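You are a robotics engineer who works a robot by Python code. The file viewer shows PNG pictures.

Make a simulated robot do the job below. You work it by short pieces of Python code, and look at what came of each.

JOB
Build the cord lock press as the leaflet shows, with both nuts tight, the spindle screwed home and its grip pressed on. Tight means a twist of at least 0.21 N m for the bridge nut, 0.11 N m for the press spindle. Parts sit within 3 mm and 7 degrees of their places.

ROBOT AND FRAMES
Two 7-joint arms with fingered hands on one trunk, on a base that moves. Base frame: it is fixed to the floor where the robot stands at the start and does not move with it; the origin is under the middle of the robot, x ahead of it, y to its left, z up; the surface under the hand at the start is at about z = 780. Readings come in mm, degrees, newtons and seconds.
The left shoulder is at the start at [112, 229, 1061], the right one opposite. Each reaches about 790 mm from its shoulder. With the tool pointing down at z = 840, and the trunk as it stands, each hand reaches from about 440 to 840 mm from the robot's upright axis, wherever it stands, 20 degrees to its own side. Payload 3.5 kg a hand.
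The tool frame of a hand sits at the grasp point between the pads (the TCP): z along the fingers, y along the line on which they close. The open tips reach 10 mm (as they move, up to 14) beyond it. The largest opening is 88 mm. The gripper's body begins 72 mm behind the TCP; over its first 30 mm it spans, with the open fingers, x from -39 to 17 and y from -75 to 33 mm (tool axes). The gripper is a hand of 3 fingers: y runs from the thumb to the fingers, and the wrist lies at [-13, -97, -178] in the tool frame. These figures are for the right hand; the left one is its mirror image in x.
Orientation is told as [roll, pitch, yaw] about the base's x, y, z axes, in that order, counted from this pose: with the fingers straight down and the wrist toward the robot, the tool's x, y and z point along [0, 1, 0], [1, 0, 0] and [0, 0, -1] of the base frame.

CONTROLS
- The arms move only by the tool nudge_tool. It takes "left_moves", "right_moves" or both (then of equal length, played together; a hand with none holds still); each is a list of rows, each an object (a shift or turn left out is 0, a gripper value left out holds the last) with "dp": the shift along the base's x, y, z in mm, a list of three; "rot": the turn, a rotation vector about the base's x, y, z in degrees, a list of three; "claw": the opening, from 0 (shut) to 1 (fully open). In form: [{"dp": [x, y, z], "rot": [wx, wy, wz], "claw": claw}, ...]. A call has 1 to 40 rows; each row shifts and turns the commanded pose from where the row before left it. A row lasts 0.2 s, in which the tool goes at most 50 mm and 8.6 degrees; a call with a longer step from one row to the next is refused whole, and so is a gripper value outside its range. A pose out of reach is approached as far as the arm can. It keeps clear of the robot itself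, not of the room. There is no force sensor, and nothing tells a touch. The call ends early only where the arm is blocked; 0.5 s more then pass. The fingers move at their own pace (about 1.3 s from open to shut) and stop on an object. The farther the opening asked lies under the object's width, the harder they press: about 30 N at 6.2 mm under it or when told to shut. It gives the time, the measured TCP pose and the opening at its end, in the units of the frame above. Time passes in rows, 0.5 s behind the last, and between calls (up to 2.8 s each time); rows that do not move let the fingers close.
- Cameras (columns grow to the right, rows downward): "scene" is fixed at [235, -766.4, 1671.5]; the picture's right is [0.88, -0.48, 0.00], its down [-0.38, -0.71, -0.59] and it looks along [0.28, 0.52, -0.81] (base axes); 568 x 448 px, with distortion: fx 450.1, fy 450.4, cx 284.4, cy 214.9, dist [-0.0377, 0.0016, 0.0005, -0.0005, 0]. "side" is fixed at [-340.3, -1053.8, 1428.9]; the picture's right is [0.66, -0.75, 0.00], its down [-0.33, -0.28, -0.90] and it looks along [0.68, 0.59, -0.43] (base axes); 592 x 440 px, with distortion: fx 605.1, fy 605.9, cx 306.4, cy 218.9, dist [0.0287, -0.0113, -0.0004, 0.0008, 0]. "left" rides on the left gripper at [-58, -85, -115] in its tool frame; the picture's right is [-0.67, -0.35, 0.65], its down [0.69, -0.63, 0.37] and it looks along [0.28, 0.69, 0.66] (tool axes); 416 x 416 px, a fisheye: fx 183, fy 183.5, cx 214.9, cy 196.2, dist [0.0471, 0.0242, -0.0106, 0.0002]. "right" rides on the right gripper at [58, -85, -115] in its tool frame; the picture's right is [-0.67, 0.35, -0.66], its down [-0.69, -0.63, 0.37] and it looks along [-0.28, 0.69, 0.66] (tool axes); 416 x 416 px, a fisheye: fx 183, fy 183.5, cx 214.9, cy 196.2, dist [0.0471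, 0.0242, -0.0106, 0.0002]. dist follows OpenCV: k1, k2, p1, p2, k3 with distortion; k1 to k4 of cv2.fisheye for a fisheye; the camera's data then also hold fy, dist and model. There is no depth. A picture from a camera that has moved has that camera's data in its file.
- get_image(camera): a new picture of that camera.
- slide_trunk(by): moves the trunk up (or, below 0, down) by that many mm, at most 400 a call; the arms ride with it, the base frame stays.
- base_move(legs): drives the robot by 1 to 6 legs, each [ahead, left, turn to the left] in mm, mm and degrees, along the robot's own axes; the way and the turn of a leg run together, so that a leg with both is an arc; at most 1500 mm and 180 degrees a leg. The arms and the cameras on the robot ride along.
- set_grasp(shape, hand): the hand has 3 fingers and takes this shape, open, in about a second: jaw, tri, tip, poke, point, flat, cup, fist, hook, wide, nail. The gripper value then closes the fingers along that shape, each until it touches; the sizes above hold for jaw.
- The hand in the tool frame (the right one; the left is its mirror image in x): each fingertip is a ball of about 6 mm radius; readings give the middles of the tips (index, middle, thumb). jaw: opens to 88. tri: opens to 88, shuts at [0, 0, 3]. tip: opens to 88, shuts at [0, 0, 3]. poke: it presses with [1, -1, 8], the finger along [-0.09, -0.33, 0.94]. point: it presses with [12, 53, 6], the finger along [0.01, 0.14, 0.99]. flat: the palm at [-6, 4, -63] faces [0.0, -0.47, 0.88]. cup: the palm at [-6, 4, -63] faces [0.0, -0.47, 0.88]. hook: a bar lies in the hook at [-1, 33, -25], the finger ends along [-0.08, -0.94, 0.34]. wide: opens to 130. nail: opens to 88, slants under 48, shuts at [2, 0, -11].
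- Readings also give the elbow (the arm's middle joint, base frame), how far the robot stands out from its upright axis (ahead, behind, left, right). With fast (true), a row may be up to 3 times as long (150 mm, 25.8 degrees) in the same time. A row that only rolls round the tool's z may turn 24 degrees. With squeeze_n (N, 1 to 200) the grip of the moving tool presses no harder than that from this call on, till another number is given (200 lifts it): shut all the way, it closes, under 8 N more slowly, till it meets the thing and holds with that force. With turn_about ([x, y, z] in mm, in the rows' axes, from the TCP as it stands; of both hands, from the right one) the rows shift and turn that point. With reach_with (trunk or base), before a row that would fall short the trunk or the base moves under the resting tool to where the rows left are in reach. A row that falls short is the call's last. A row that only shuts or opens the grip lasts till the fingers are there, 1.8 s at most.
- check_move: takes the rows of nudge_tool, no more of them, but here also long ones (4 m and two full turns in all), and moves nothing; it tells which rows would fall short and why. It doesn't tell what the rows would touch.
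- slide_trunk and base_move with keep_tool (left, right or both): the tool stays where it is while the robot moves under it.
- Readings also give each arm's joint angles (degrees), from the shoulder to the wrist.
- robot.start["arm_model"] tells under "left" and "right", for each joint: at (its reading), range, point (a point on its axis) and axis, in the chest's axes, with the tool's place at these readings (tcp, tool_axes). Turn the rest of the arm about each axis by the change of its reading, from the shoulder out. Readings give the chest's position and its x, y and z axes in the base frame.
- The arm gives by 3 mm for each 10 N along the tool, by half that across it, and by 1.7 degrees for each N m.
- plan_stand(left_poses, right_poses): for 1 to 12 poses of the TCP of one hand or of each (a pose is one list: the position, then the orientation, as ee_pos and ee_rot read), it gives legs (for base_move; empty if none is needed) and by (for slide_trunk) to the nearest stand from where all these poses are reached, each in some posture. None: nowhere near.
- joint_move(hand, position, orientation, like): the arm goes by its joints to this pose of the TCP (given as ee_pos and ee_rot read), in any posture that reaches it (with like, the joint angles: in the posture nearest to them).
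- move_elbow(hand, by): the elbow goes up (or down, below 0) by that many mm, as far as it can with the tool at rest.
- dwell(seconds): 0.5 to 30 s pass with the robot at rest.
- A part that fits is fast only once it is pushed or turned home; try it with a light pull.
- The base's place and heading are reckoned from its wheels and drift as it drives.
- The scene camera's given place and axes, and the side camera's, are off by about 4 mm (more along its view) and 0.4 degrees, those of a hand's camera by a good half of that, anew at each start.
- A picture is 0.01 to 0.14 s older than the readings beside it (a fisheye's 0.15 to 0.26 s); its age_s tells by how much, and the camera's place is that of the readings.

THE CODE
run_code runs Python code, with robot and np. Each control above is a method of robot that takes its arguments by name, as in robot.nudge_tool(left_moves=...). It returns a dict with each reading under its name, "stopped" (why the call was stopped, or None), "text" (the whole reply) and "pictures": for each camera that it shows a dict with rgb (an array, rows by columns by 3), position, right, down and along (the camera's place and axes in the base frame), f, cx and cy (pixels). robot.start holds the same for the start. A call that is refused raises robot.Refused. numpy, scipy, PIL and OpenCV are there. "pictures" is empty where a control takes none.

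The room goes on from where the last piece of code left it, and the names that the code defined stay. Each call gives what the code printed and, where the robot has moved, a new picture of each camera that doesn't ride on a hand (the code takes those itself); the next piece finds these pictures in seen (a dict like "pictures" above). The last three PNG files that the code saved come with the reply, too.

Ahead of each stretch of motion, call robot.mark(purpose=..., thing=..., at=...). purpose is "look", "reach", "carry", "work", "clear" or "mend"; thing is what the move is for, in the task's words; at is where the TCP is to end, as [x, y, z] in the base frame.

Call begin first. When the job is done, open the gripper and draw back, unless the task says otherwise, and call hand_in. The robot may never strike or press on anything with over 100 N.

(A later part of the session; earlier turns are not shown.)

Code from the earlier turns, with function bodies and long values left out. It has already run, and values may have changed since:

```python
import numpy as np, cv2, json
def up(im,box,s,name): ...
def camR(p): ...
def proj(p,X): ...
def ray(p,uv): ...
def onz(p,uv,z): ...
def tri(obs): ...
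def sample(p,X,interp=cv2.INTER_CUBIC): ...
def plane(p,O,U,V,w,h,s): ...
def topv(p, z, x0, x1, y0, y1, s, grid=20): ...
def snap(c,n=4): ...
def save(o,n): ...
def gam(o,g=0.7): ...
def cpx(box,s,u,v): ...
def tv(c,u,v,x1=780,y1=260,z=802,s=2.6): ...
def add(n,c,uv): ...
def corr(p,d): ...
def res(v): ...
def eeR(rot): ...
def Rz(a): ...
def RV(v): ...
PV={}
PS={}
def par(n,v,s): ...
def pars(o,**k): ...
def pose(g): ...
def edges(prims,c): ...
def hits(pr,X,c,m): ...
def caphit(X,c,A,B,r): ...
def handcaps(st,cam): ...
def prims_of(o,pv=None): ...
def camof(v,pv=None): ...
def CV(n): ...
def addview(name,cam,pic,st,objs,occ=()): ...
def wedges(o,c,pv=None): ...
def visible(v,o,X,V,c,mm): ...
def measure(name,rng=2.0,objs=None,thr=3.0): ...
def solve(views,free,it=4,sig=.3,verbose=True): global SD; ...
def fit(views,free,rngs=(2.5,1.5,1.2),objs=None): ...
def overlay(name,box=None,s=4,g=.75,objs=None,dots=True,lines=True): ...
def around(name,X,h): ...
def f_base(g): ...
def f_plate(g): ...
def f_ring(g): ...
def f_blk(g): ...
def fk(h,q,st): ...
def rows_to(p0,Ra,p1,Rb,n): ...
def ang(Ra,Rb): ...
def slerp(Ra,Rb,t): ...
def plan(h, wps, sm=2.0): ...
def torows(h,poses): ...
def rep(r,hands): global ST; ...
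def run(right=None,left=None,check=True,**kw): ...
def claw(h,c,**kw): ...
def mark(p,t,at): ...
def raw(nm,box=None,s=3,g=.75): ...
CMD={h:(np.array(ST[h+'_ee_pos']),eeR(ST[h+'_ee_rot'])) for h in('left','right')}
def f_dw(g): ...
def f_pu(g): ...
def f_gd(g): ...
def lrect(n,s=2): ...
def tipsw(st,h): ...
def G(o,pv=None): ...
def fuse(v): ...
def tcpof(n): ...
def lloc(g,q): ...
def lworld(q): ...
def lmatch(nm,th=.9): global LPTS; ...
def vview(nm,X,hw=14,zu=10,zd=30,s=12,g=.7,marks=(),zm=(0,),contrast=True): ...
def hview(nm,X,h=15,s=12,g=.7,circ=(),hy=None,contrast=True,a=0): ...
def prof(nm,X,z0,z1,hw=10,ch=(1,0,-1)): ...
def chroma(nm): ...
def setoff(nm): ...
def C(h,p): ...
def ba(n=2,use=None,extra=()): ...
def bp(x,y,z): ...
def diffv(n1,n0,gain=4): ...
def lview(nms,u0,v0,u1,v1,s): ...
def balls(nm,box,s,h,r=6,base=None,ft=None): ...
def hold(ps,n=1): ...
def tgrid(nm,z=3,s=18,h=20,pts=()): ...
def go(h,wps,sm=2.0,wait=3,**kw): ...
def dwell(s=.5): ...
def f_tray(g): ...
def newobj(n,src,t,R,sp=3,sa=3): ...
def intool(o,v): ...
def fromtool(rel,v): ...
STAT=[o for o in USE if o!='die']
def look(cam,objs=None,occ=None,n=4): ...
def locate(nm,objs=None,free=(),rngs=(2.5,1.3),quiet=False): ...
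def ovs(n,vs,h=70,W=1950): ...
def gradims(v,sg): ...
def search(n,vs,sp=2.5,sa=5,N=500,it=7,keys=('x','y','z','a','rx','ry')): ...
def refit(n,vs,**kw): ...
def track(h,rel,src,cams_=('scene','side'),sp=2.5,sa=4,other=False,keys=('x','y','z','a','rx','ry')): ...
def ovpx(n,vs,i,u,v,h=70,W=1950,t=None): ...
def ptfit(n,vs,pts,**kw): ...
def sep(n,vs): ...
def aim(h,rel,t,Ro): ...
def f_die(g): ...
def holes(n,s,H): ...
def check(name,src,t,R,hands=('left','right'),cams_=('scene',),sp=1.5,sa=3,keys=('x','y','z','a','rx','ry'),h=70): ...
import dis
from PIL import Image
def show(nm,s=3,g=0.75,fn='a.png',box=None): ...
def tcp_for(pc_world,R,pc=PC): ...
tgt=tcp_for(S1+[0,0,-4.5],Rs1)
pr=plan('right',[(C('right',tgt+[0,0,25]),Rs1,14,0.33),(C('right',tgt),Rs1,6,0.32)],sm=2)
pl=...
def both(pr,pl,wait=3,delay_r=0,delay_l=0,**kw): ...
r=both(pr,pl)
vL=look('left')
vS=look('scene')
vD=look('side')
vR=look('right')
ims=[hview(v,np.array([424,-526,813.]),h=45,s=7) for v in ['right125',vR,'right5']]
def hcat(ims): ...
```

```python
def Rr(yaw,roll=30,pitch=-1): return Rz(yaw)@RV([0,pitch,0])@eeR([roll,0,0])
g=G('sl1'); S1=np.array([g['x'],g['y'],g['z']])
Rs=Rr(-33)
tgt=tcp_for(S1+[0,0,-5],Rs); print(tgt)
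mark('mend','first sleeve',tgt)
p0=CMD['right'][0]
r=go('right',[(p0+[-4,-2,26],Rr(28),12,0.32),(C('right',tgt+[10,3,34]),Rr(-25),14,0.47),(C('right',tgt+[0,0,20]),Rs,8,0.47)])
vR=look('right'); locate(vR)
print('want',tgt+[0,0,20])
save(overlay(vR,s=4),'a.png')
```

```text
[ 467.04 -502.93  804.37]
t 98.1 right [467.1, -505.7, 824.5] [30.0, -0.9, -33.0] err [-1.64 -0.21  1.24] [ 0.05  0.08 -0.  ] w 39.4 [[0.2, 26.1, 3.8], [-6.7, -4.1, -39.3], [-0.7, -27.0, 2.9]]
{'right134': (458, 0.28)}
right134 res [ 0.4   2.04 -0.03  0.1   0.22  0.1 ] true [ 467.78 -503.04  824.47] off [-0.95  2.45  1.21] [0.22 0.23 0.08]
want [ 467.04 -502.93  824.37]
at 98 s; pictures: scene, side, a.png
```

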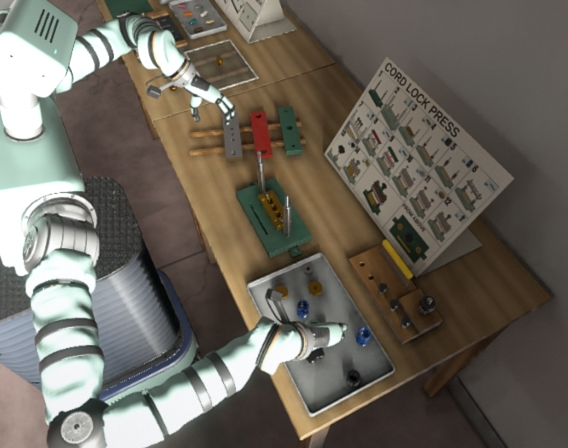

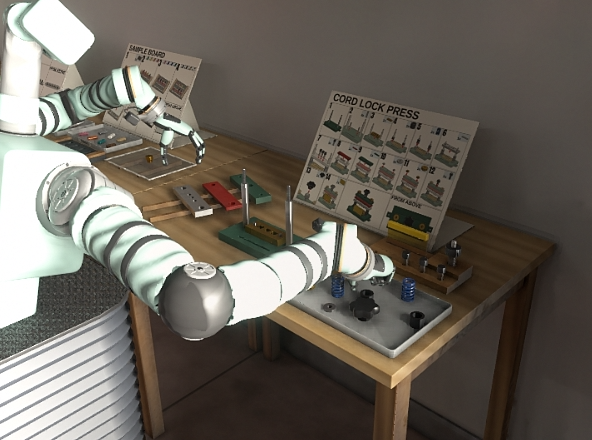

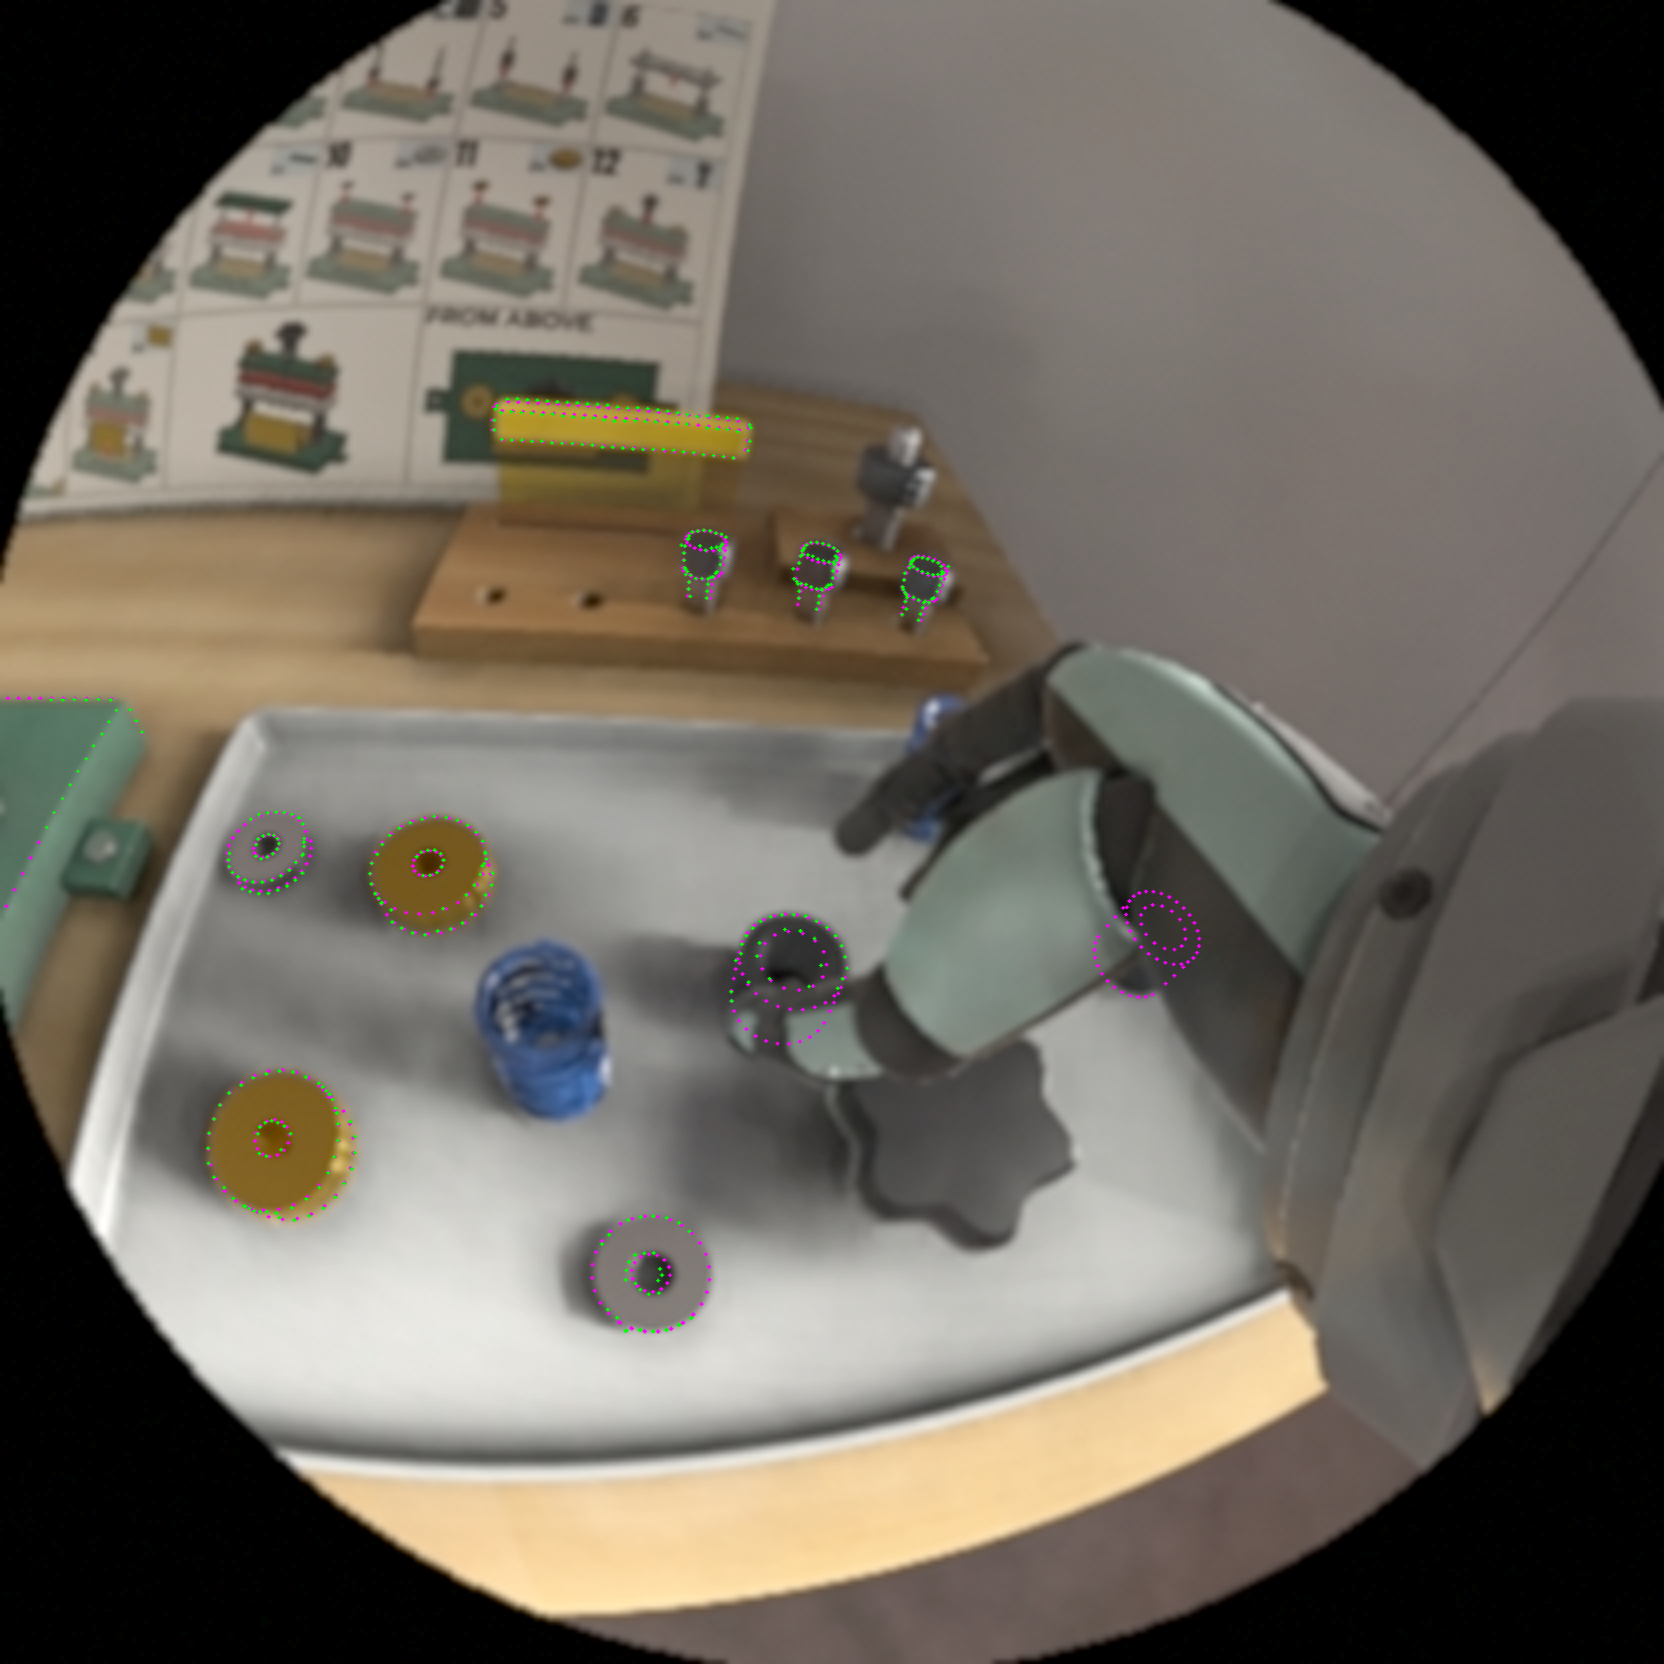

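```python
mark('reach','first sleeve',tgt)
r=go('right',[(C('right',tgt+[0,0,-0.5]),Rs,6,0.47)],sm=1)
vR=look('right'); locate(vR)
print('want',tgt); t,Rt=tcpof(vR); print('sleeve top in tool',Rt.T@(S1-t),'pinch pt',Rt.T@(S1+[0,0,-5]-t))
save(overlay(vR,box=(150,170,270,290),s=12),'a.png')
```

```text
t 99.8 right [466.1, -504.3, 804.2] [30.0, -0.9, -33.0] err [-1.89  1.09  1.54] [ 0.05  0.08 -0.  ] w 39.4 [[0.2, 26.1, 3.8], [-6.7, -4.1, -39.3], [-0.7, -27.0, 2.9]]
{'right135': (490, 0.3)}
right135 res [0.92 1.5  0.16 0.01 0.12 0.06] true [ 467.36 -501.84  804.42] off [-0.63  3.54  1.76] [0.15 0.18 0.07]
want [ 467.04 -502.93  804.37]
sleeve top in tool [ 2.13 -0.1  -1.92] pinch pt [-0.37 -0.17  2.41]
at 100 s; pictures: scene, side, a.png
```

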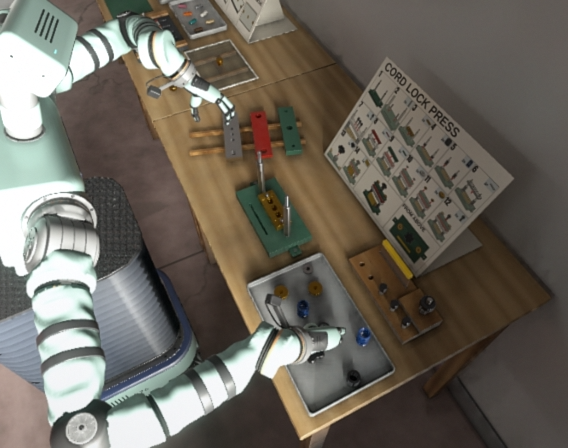

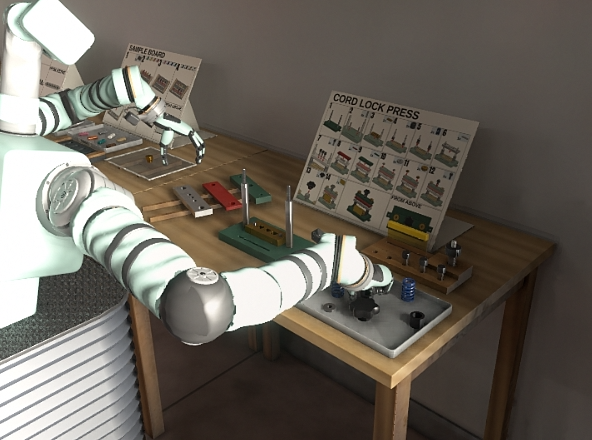

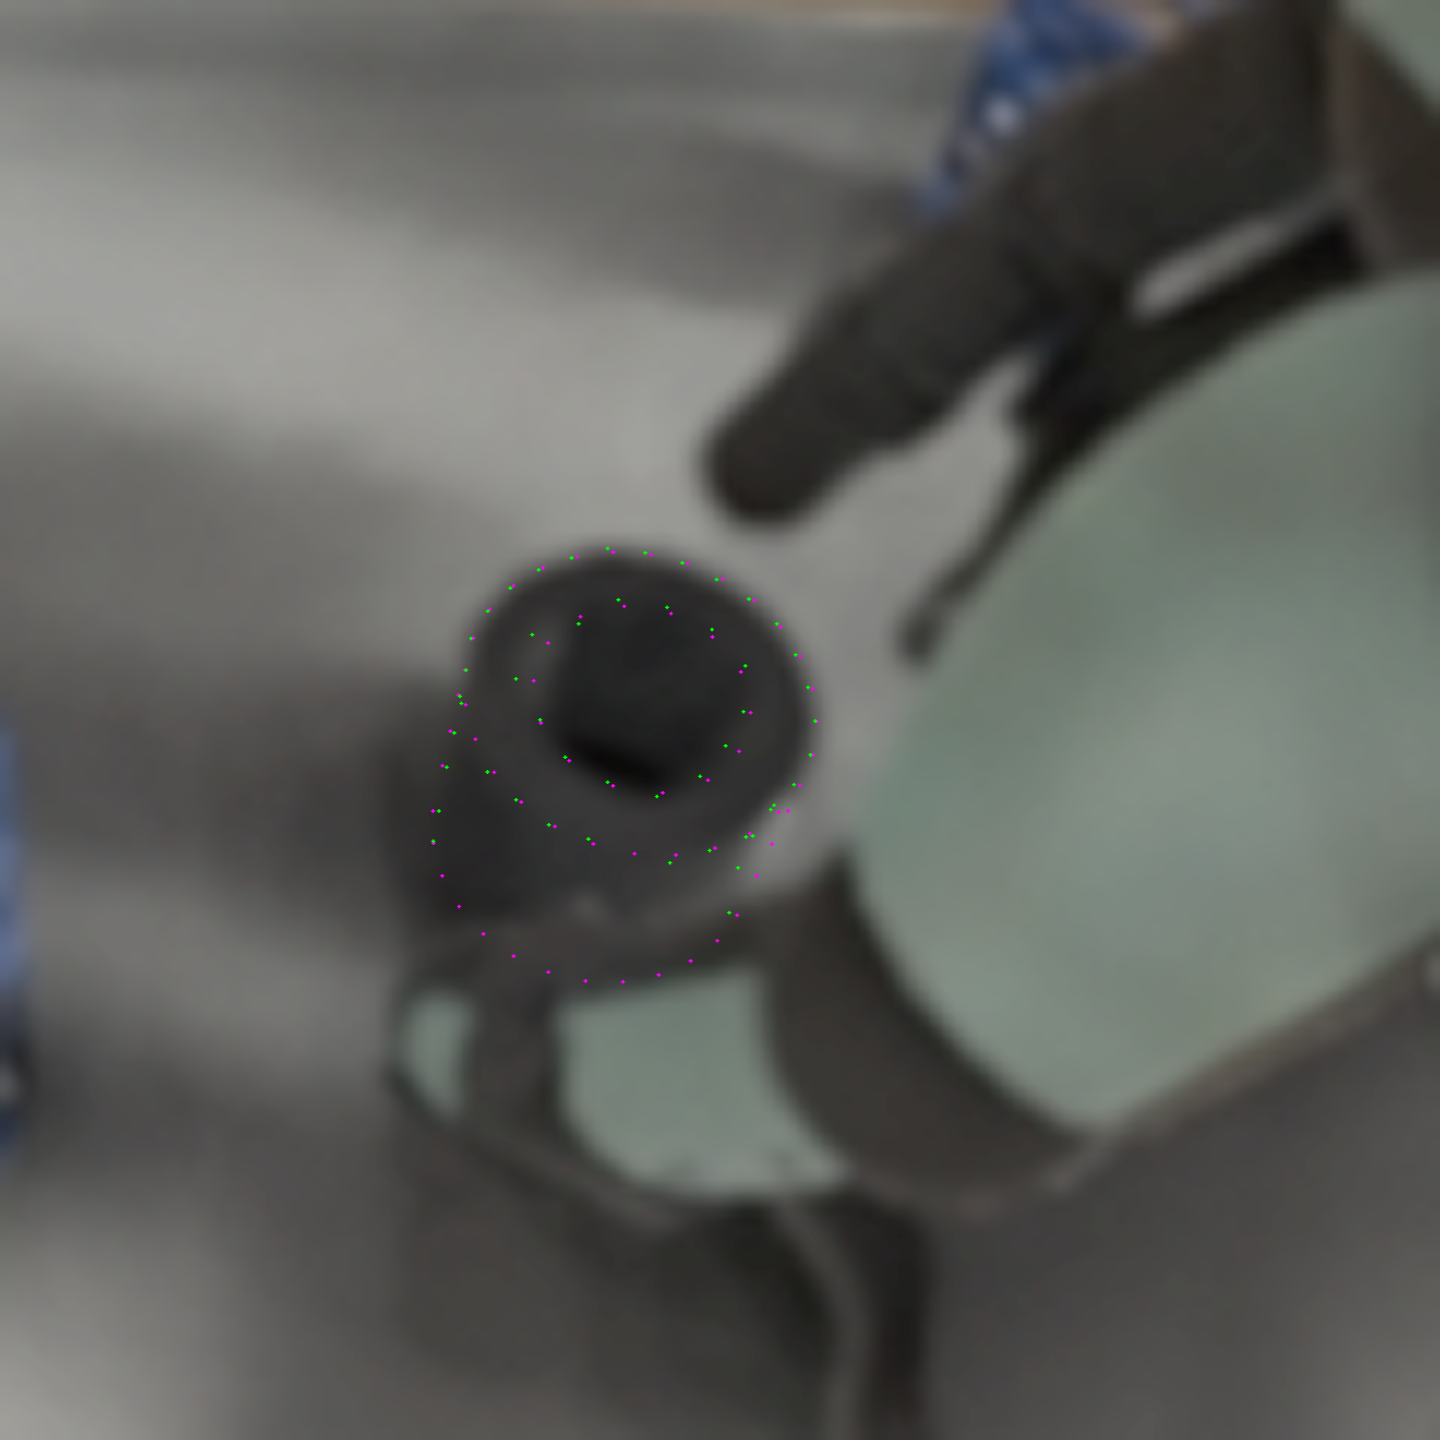

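```python
hdir=Rs@np.array([0.866,0,0.5]); print(hdir)
p=CMD['right'][0]-0.9*hdir
r=run(right=[[p,Rs,0.47],[p,Rs,0.15],[p,Rs,0.15],[p,Rs,0.15]],squeeze_n=7)
STAT.remove('sl1')
vR=look('right'); locate(vR)
t,Rt=tcpof(vR)
n_,vs_,rel=track('right',(Rt.T@(S1-t),Rt.T),'sl1',cams_=()) if False else (None,None,None)
print(intool('sl1',vR))
save(overlay(vR,box=(150,170,270,290),s=12,objs=['sl1']),'a.png')
```

```text
[ 0.54  0.84 -0.  ]
t 101.2 right [465.2, -504.6, 803.3] [30.0, -0.9, -33.0] err [-2.3   1.54  0.64] [ 0.05  0.08 -0.  ] w 21.2 [[0.4, 15.7, 2.8], [-7.3, -3.2, -45.4], [0.1, -15.7, 1.9]]
{'right136': (431, 0.3)}
right136 res [0.75 1.51 0.47 0.08 0.15 0.05] true [ 466.3  -503.12  804.05] off [-1.2   3.02  1.39] [0.18 0.21 0.08]
(array([ 3.75,  0.1 , -1.41]), array([[ 0.47,  0.73,  0.5 ],
       [ 0.84, -0.54,  0.01],
       [ 0.28,  0.41, -0.87]]))
at 101 s; pictures: scene, side, a.png
```

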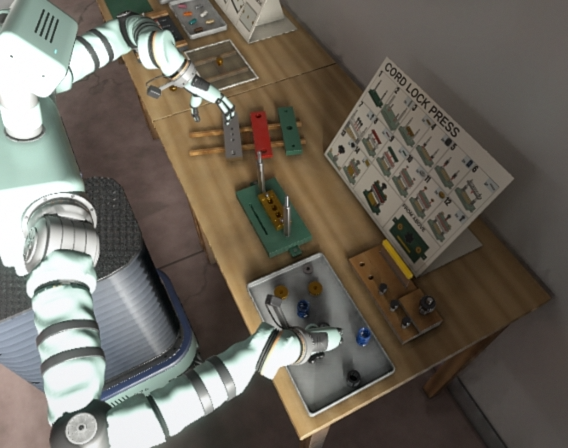

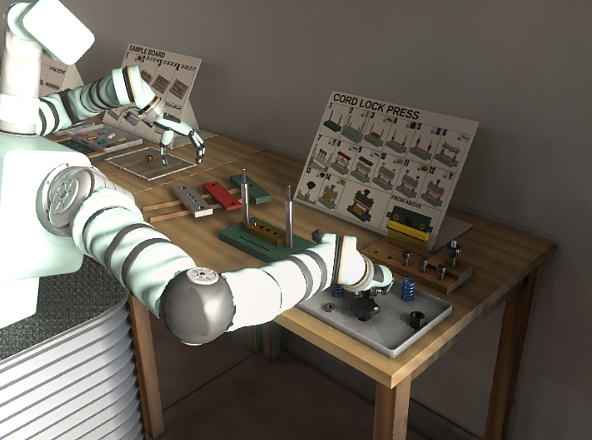

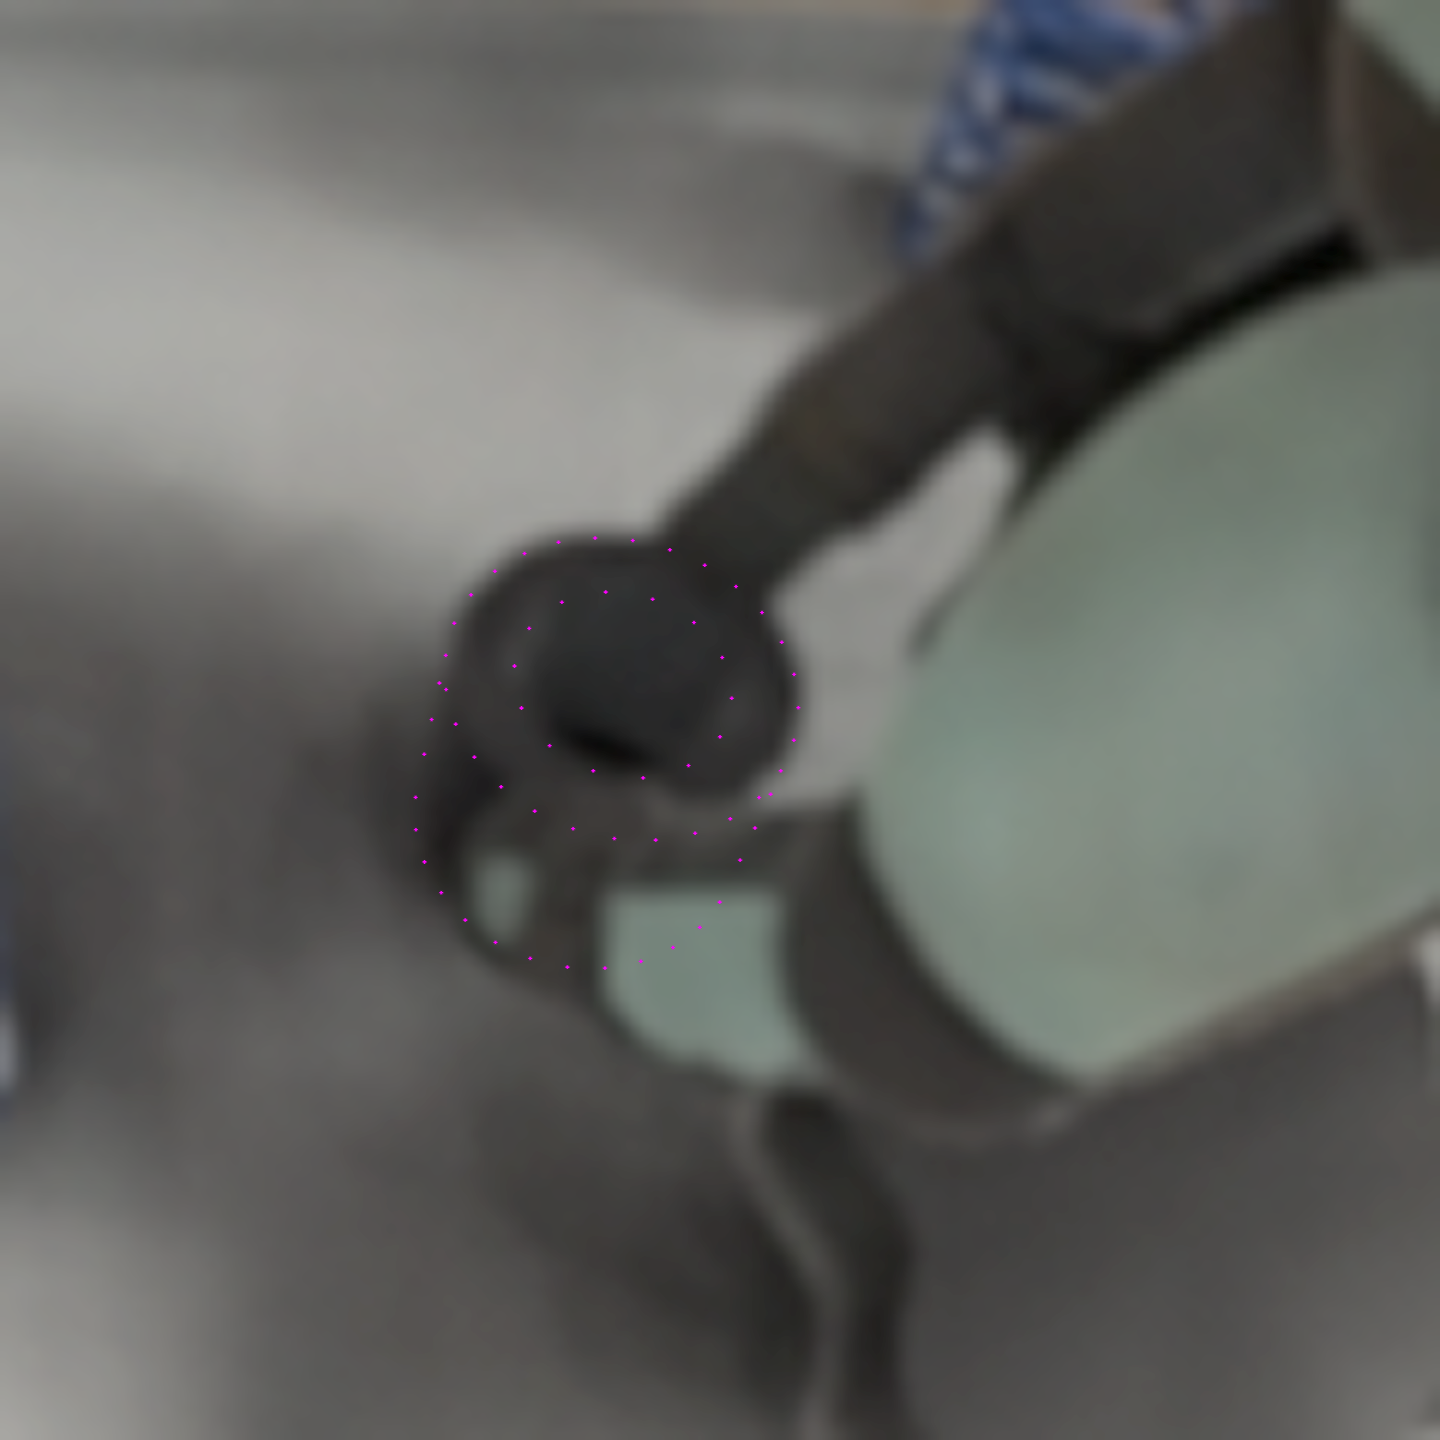

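```python
relS=intool('sl1',vR)
PL=bp(0,PV['S_base.sp']/2,0); PR=bp(0,-PV['S_base.sp']/2,0); print(PL,PR)
Rp=Rr(-2)
def tcp_part(rel,top,R): return np.array(top,float)-R@rel[0]
tg=tcp_part(relS,PL+[0,0,142+20+7],Rp); print(tg)
mark('carry','first sleeve to the left post',tcp_part(relS,PL+[0,0,20],Rp))
p0=CMD['right'][0]
r=go('right',[(p0+[0,0,14],Rs,7),(p0+[2,8,70],Rs,22),(np.array([485,-340,985.]),Rr(-15),38),(C('right',tg+[0,-10,12]),Rp,36),(C('right',tg),Rp,8)])
vR=look('right'); locate(vR)
n_,vs_,rel=track('right',relS,'sl1',cams_=('scene','side'),other=True)
print(G(n_),rel); 
save(ovs(n_,vs_,h=40),'a.png')
```

```text
[ 518.3  -122.91  803.88] [ 512.88 -261.83  803.88]
[ 518.16 -125.45  969.78]
t 106.7 right [516.8, -128.4, 968.0] [29.9, -0.8, -2.0] err [-2.57  0.06 -0.39] [-0.09  0.2  -0.  ] w 20.6 [[0.4, 15.7, 2.8], [-6.3, -1.8, -49.1], [0.7, -15.7, 2.3]]
{'right137': (685, 0.26)}
right137 res [-0.12  1.84  0.11  0.07 -0.04 -0.01] true [ 516.91 -126.03  968.75] off [-2.46  2.43  0.36] [-0.01  0.17 -0.07]
{'right138': (681, 0.27)}
right138 res [-0.08  1.85  0.18  0.06 -0.02 -0.01] true [ 516.95 -126.02  968.82] off [-2.42  2.44  0.43] [-0.02  0.19 -0.07]
{'left141': (704, 0.19)}
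left141 res [0.1  0.13 0.11 0.1  0.08 0.08] true [469.37  31.72 938.33] off [-0.63  1.72  3.33] [ 0.09 -0.05  0.05]
{'right138': (39, 0.17), 'side140': (16, 0.34), 'left141': (47, 0.23)}
Traceback (most recent call last):
  File "code80", line 11, in <module>
    n_,vs_,rel=track('right',relS,'sl1',cams_=('scene','side'),other=True)
               ~~~~~^^^^^^^^^^^^^^^^^^^^^^^^^^^^^^^^^^^^^^^^^^^^^^^^^^^^^^
  File "code55", line 42, in track
    return n,vs,refit(n,vs,sp=sp,sa=sa,keys=keys)
                ~~~~~^^^^^^^^^^^^^^^^^^^^^^^^^^^^
  File "code55", line 31, in refit
    search(n,vs,**kw);fit(vs,[n],(1.5,1.2,1.0),[n]);show(n)
                                                    ~~~~^^^
  File "code69", line 4, in show
    im=raw(nm,box=box,s=s,g=g); save(im,fn)
KeyError: 'sl1_138'
at 107 s; pictures: scene, side
```

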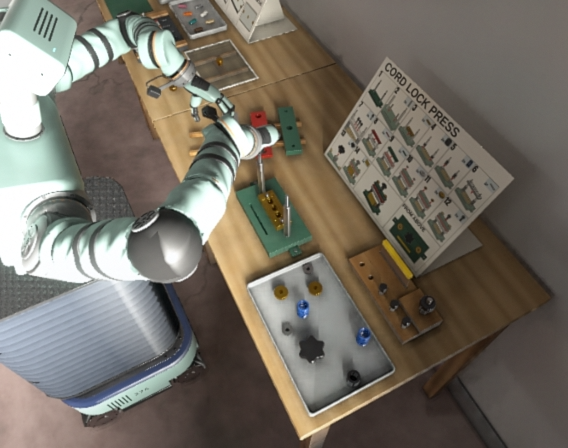

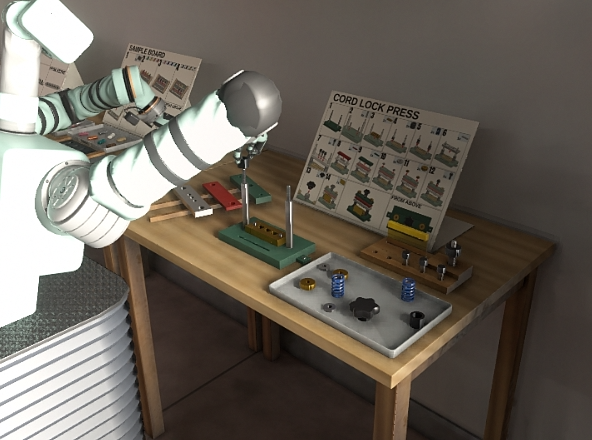

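```python
import types
def show(n): print(n,{k:round(float(v),2) for k,v in G(n).items()})
used=set()
def names(co):
    s=set(i.argval for i in dis.get_instructions(co) if i.opname in('LOAD_GLOBAL',))
    for c in co.co_consts:
        if isinstance(c,types.CodeType): s|=names(c)
    return s
for k,f in list(globals().items()):
    if isinstance(f,types.FunctionType) and f.__code__.co_filename.startswith('code'): used|=names(f.__code__)
import builtins
print(sorted(u for u in used if not hasattr(builtins,u)))
n_='sl1_138'; vs_=['right138','side140','left141']
rel=refit(n_,vs_); print(rel, relS)
save(ovs(n_,vs_,h=40),'a.png')
```

```text
['AM', 'CMD', 'CV', 'G', 'Image', 'LP', 'LPTS', 'LU', 'LV', 'MNT', 'NV', 'O', 'OBJ', 'OCC', 'OFF', 'P', 'PS', 'PTS', 'PV', 'R0', 'RV', 'Rot', 'Rz', 'SH', 'SIGP', 'ST', 'STAT', 'TL', 'TPL', 'USE', 'VS', 'VW', '_GK', 'addview', 'ang', 'around', 'camR', 'camof', 'cams', 'corr', 'cpx', 'cv2', 'dis', 'eeR', 'fit', 'fromtool', 'fuse', 'gam', 'gradims', 'hold', 'intool', 'lloc', 'lmatch', 'locate', 'look', 'lworld', 'map_coordinates', 'measure', 'names', 'newobj', 'np', 'overlay', 'ovpx', 'ovs', 'par', 'pars', 'plan', 'plane', 'pose', 'proj', 'raw', 'ray', 'refit', 'rep', 'robot', 'run', 'sample', 'save', 'search', 'setoff', 'show', 'sig', 'slerp', 'snap', 'solve', 'tcpof', 'tipsw', 'types', 'visible', 'wedges']
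{'right138': (39, 0.18), 'side140': (15, 0.25), 'left141': (45, 0.38)}
sl1_138 {'x': 518.56, 'y': -123.2, 'z': 972.33, 'a': 27.75, 'rx': 0.85, 'ry': 7.16}
in tool [ 4.24  1.56 -1.59] [ 15.62 -30.06 -27.03] {'right138': 39, 'side140': 15, 'left141': 45}
(array([ 4.24,  1.56, -1.59]), array([[ 0.36,  0.76,  0.54],
       [ 0.86, -0.5 ,  0.13],
       [ 0.37,  0.41, -0.83]])) (array([ 3.75,  0.1 , -1.41]), array([[ 0.47,  0.73,  0.5 ],
       [ 0.84, -0.54,  0.01],
       [ 0.28,  0.41, -0.87]]))
at 107 s; pictures: a.png
```

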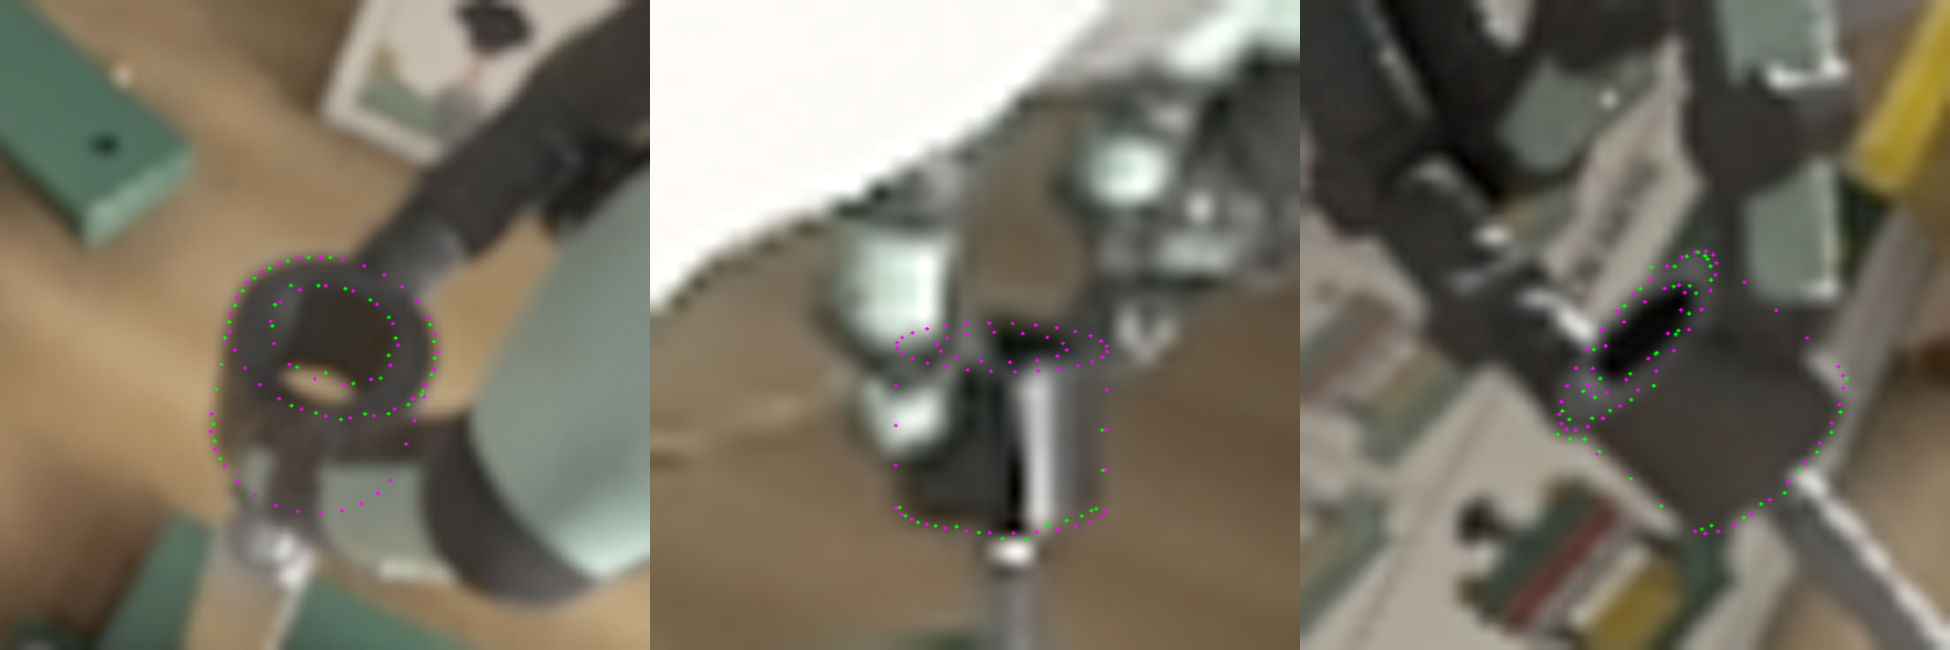

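```python
def level(Rh,rel):
    ax=Rh@rel[1][:,2]; w=np.cross(ax,[0,0,1.]); s=np.linalg.norm(w)
    return RV(w/s*np.degrees(np.arcsin(s)))@Rh if s>1e-6 else Rh
def axinfo(n,H):
    t,R_=pose(G(n)); ax=R_[:,2]
    print('top',t,'bottom',t-H*ax,'axis tilt x,y deg',np.degrees(ax[:2])); return t,ax
axinfo(n_,20)
relS=rel
Rp2=level(Rp,relS)
tg=tcp_part(relS,PL+[0,0,108+20+5],Rp2); print(tg)
r=go('right',[(C('right',tg+[0,0,22]),Rp2,5),(C('right',tg),Rp2,7)],sm=1)
n_,vs_,rel=track('right',relS,'sl1',cams_=('scene','side'),other=True)
axinfo(n_,20); print(PL)
save(ovs(n_,vs_,h=40),'a.png')
```

```text
top [ 518.56 -123.2   972.33] bottom [ 516.22 -124.1   952.49] axis tilt x,y deg [6.71 2.58]
[ 517.12 -125.57  933.07]
t 108.8 right [516.9, -128.1, 934.9] [32.7, -7.4, -2.4] err [-2.64 -0.09  2.26] [-0.11  0.04 -0.21] w 21.7 [[0.1, 14.6, 3.1], [-6.3, -1.8, -49.1], [1.1, -17.5, 2.3]]
{'right142': (672, 0.22)}
right142 res [ 1.03  1.55 -0.64  0.03 -0.13  0.01] true [ 517.64 -125.91  933.84] off [-1.9   2.11  1.2 ] [-0.04 -0.07 -0.13]
{'left145': (595, 0.17)}
left145 res [ 0.24  0.17 -0.02  0.07  0.08  0.07] true [469.52  31.76 938.19] off [-0.48  1.76  3.19] [ 0.06 -0.05  0.04]
{'right142': (29, 0.26), 'side144': (13, 0.37), 'left145': (40, 0.25)}
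sl1_142 {'x': 518.08, 'y': -123.55, 'z': 937.7, 'a': 23.16, 'rx': -2.1, 'ry': -3.23}
in tool [ 4.04  0.85 -1.9 ] [ 10.93 -31.89 -23.74] {'right142': 29, 'scene143': 0, 'side144': 13, 'left145': 40}
top [ 518.08 -123.55  937.7 ] bottom [ 519.4  -123.78  917.75] axis tilt x,y deg [-3.79  0.66]
[ 518.3  -122.91  803.88]
at 109 s; pictures: scene, side, a.png
```

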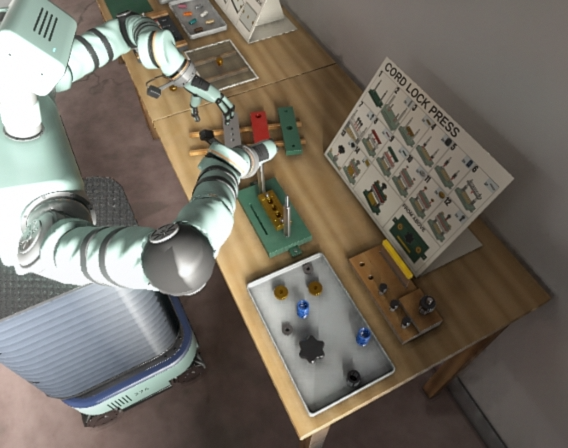

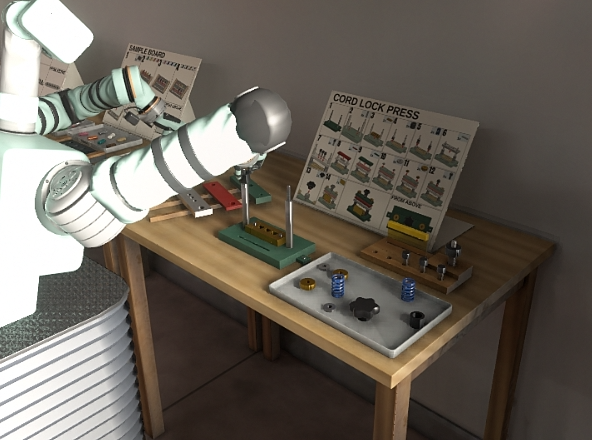

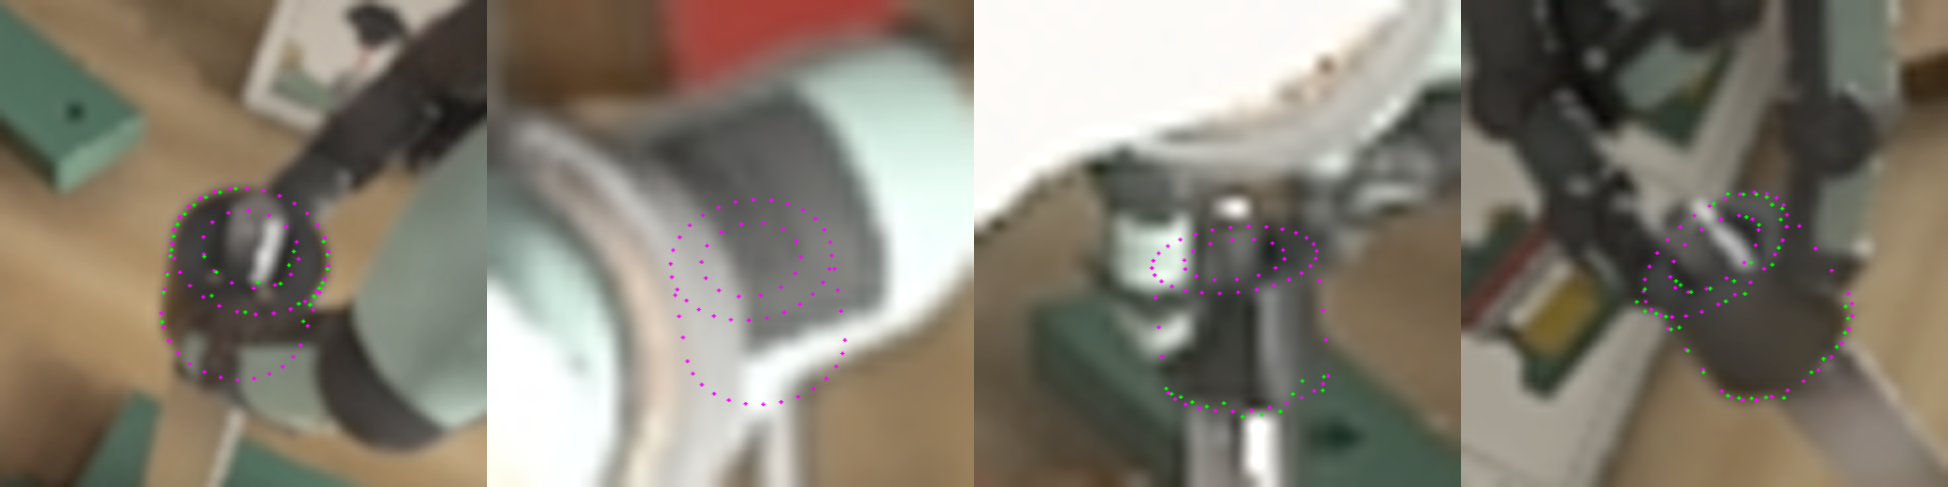

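```python
Rp3=RV([0,2,0])@Rp2
relS=rel
mid=relS[0]-10*relS[1][:,2]
def tcp_pt(pt,X,R): return np.array(X,float)-R@pt
tg=tcp_pt(mid,PL+[0,0,108-8],Rp3); print(tg)
r=go('right',[(C('right',tg+[0,0,19]),Rp3,3),(C('right',tg),Rp3,4)],sm=1)
n_,vs_,rel=track('right',relS,'sl1',cams_=('side',),other=True)
axinfo(n_,20); print(PL)
save(ovs(n_,vs_,h=40),'a.png')
```

```text
[ 517.42 -125.16  910.03]
t 111.1 right [517.2, -127.7, 909.8] [32.5, -5.3, -2.3] err [-2.12 -0.44  0.97] [-0.23  0.15 -0.12] w 21.7 [[-0.2, 15.9, 3.2], [-6.3, -1.8, -49.1], [-0.2, -15.3, 1.8]]
{'right146': (627, 0.21)}
right146 res [ 0.46  1.39  0.36  0.12 -0.    0.06] true [ 517.47 -125.65  909.44] off [-1.85  1.61  0.61] [-0.02  0.14 -0.1 ]
{'left148': (570, 0.17)}
left148 res [-0.26 -0.4   0.1   0.07  0.1   0.02] true [469.49  31.8  938.24] off [-0.51  1.8   3.24] [ 0.07 -0.05  0.05]
{'right146': (33, 0.14), 'side147': (13, 0.44), 'left148': (39, 0.2)}
sl1_146 {'x': 518.46, 'y': -123.35, 'z': 912.5, 'a': 21.22, 'rx': -1.92, 'ry': -1.66}
in tool [ 3.56  1.17 -1.23] [  9.84 -32.7  -22.01] {'right146': 33, 'side147': 13, 'left148': 39}
top [ 518.46 -123.35  912.5 ] bottom [ 519.24 -123.77  892.52] axis tilt x,y deg [-2.24  1.19]
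[ 518.3  -122.91  803.88]
at 111 s; pictures: scene, side, a.png
```

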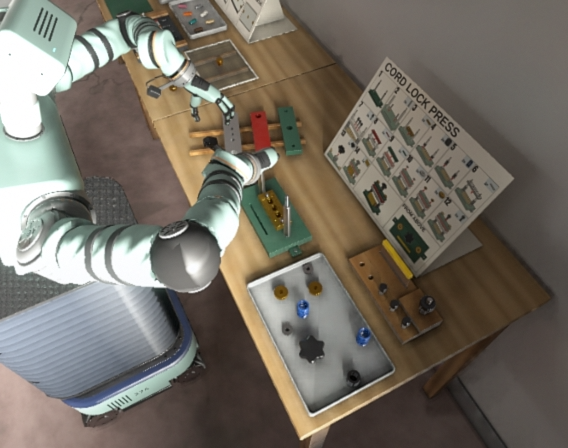

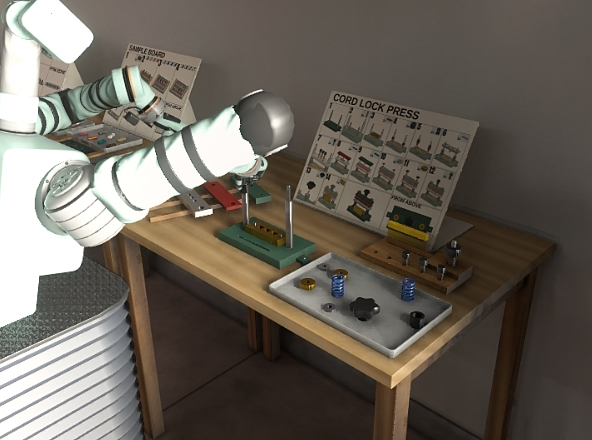

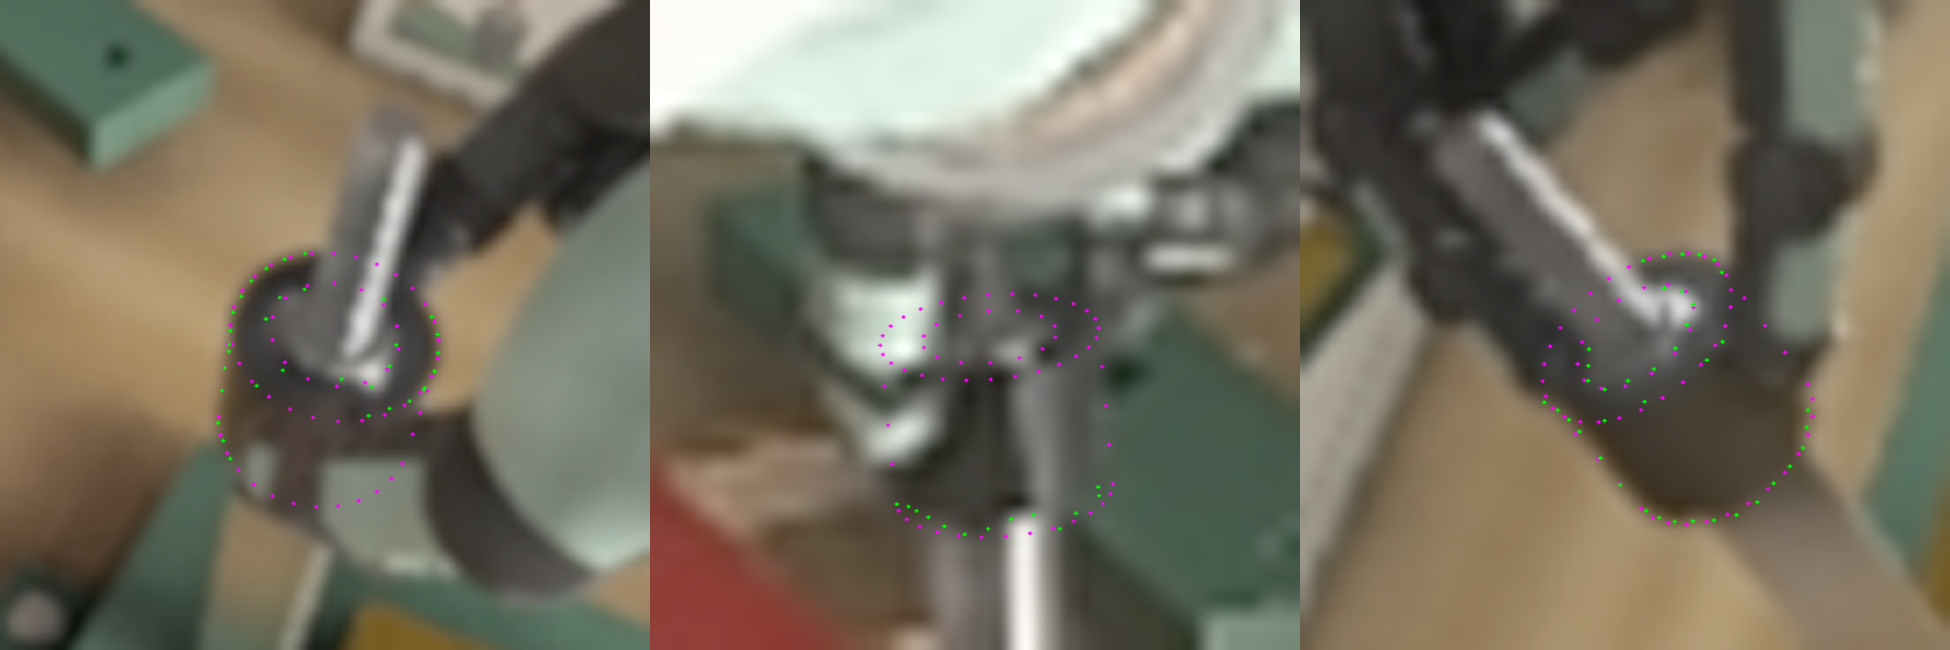

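```python
relS=rel; mid=relS[0]-10*relS[1][:,2]
tg=tcp_pt(mid,PL+[0.2,-0.2,10+1.5],Rp3); print(tg)
ps=plan('right',[(C('right',tg+[0,0,12]),Rp3,12),(C('right',tg),Rp3,5)],sm=1.5)
ps=hold(ps,1); ps.append([ps[-1][0],Rp3,0.47]); ps=hold(ps,1)
r=run(right=ps)
vL=look('left'); locate(vL)
save(raw(vL,box=(220,60,340,200),s=10),'a.png')
```

```text
[ 517.11 -125.2   822.31]
t 115.0 right [514.6, -124.5, 821.1] [32.6, -5.3, -2.4] err [-4.36  2.32 -0.59] [-0.13  0.14 -0.21] w 40.1 [[-0.7, 26.4, 3.2], [-7.7, -2.9, -40.0], [-0.8, -27.2, 1.9]]
{'left149': (414, 0.14)}
left149 res [-0.26 -0.65 -0.12  0.12  0.04  0.06] true [469.39  31.55 938.01] off [-0.61  1.55  3.01] [ 0.12 -0.11  0.09]
at 115 s; pictures: scene, side, a.png
```

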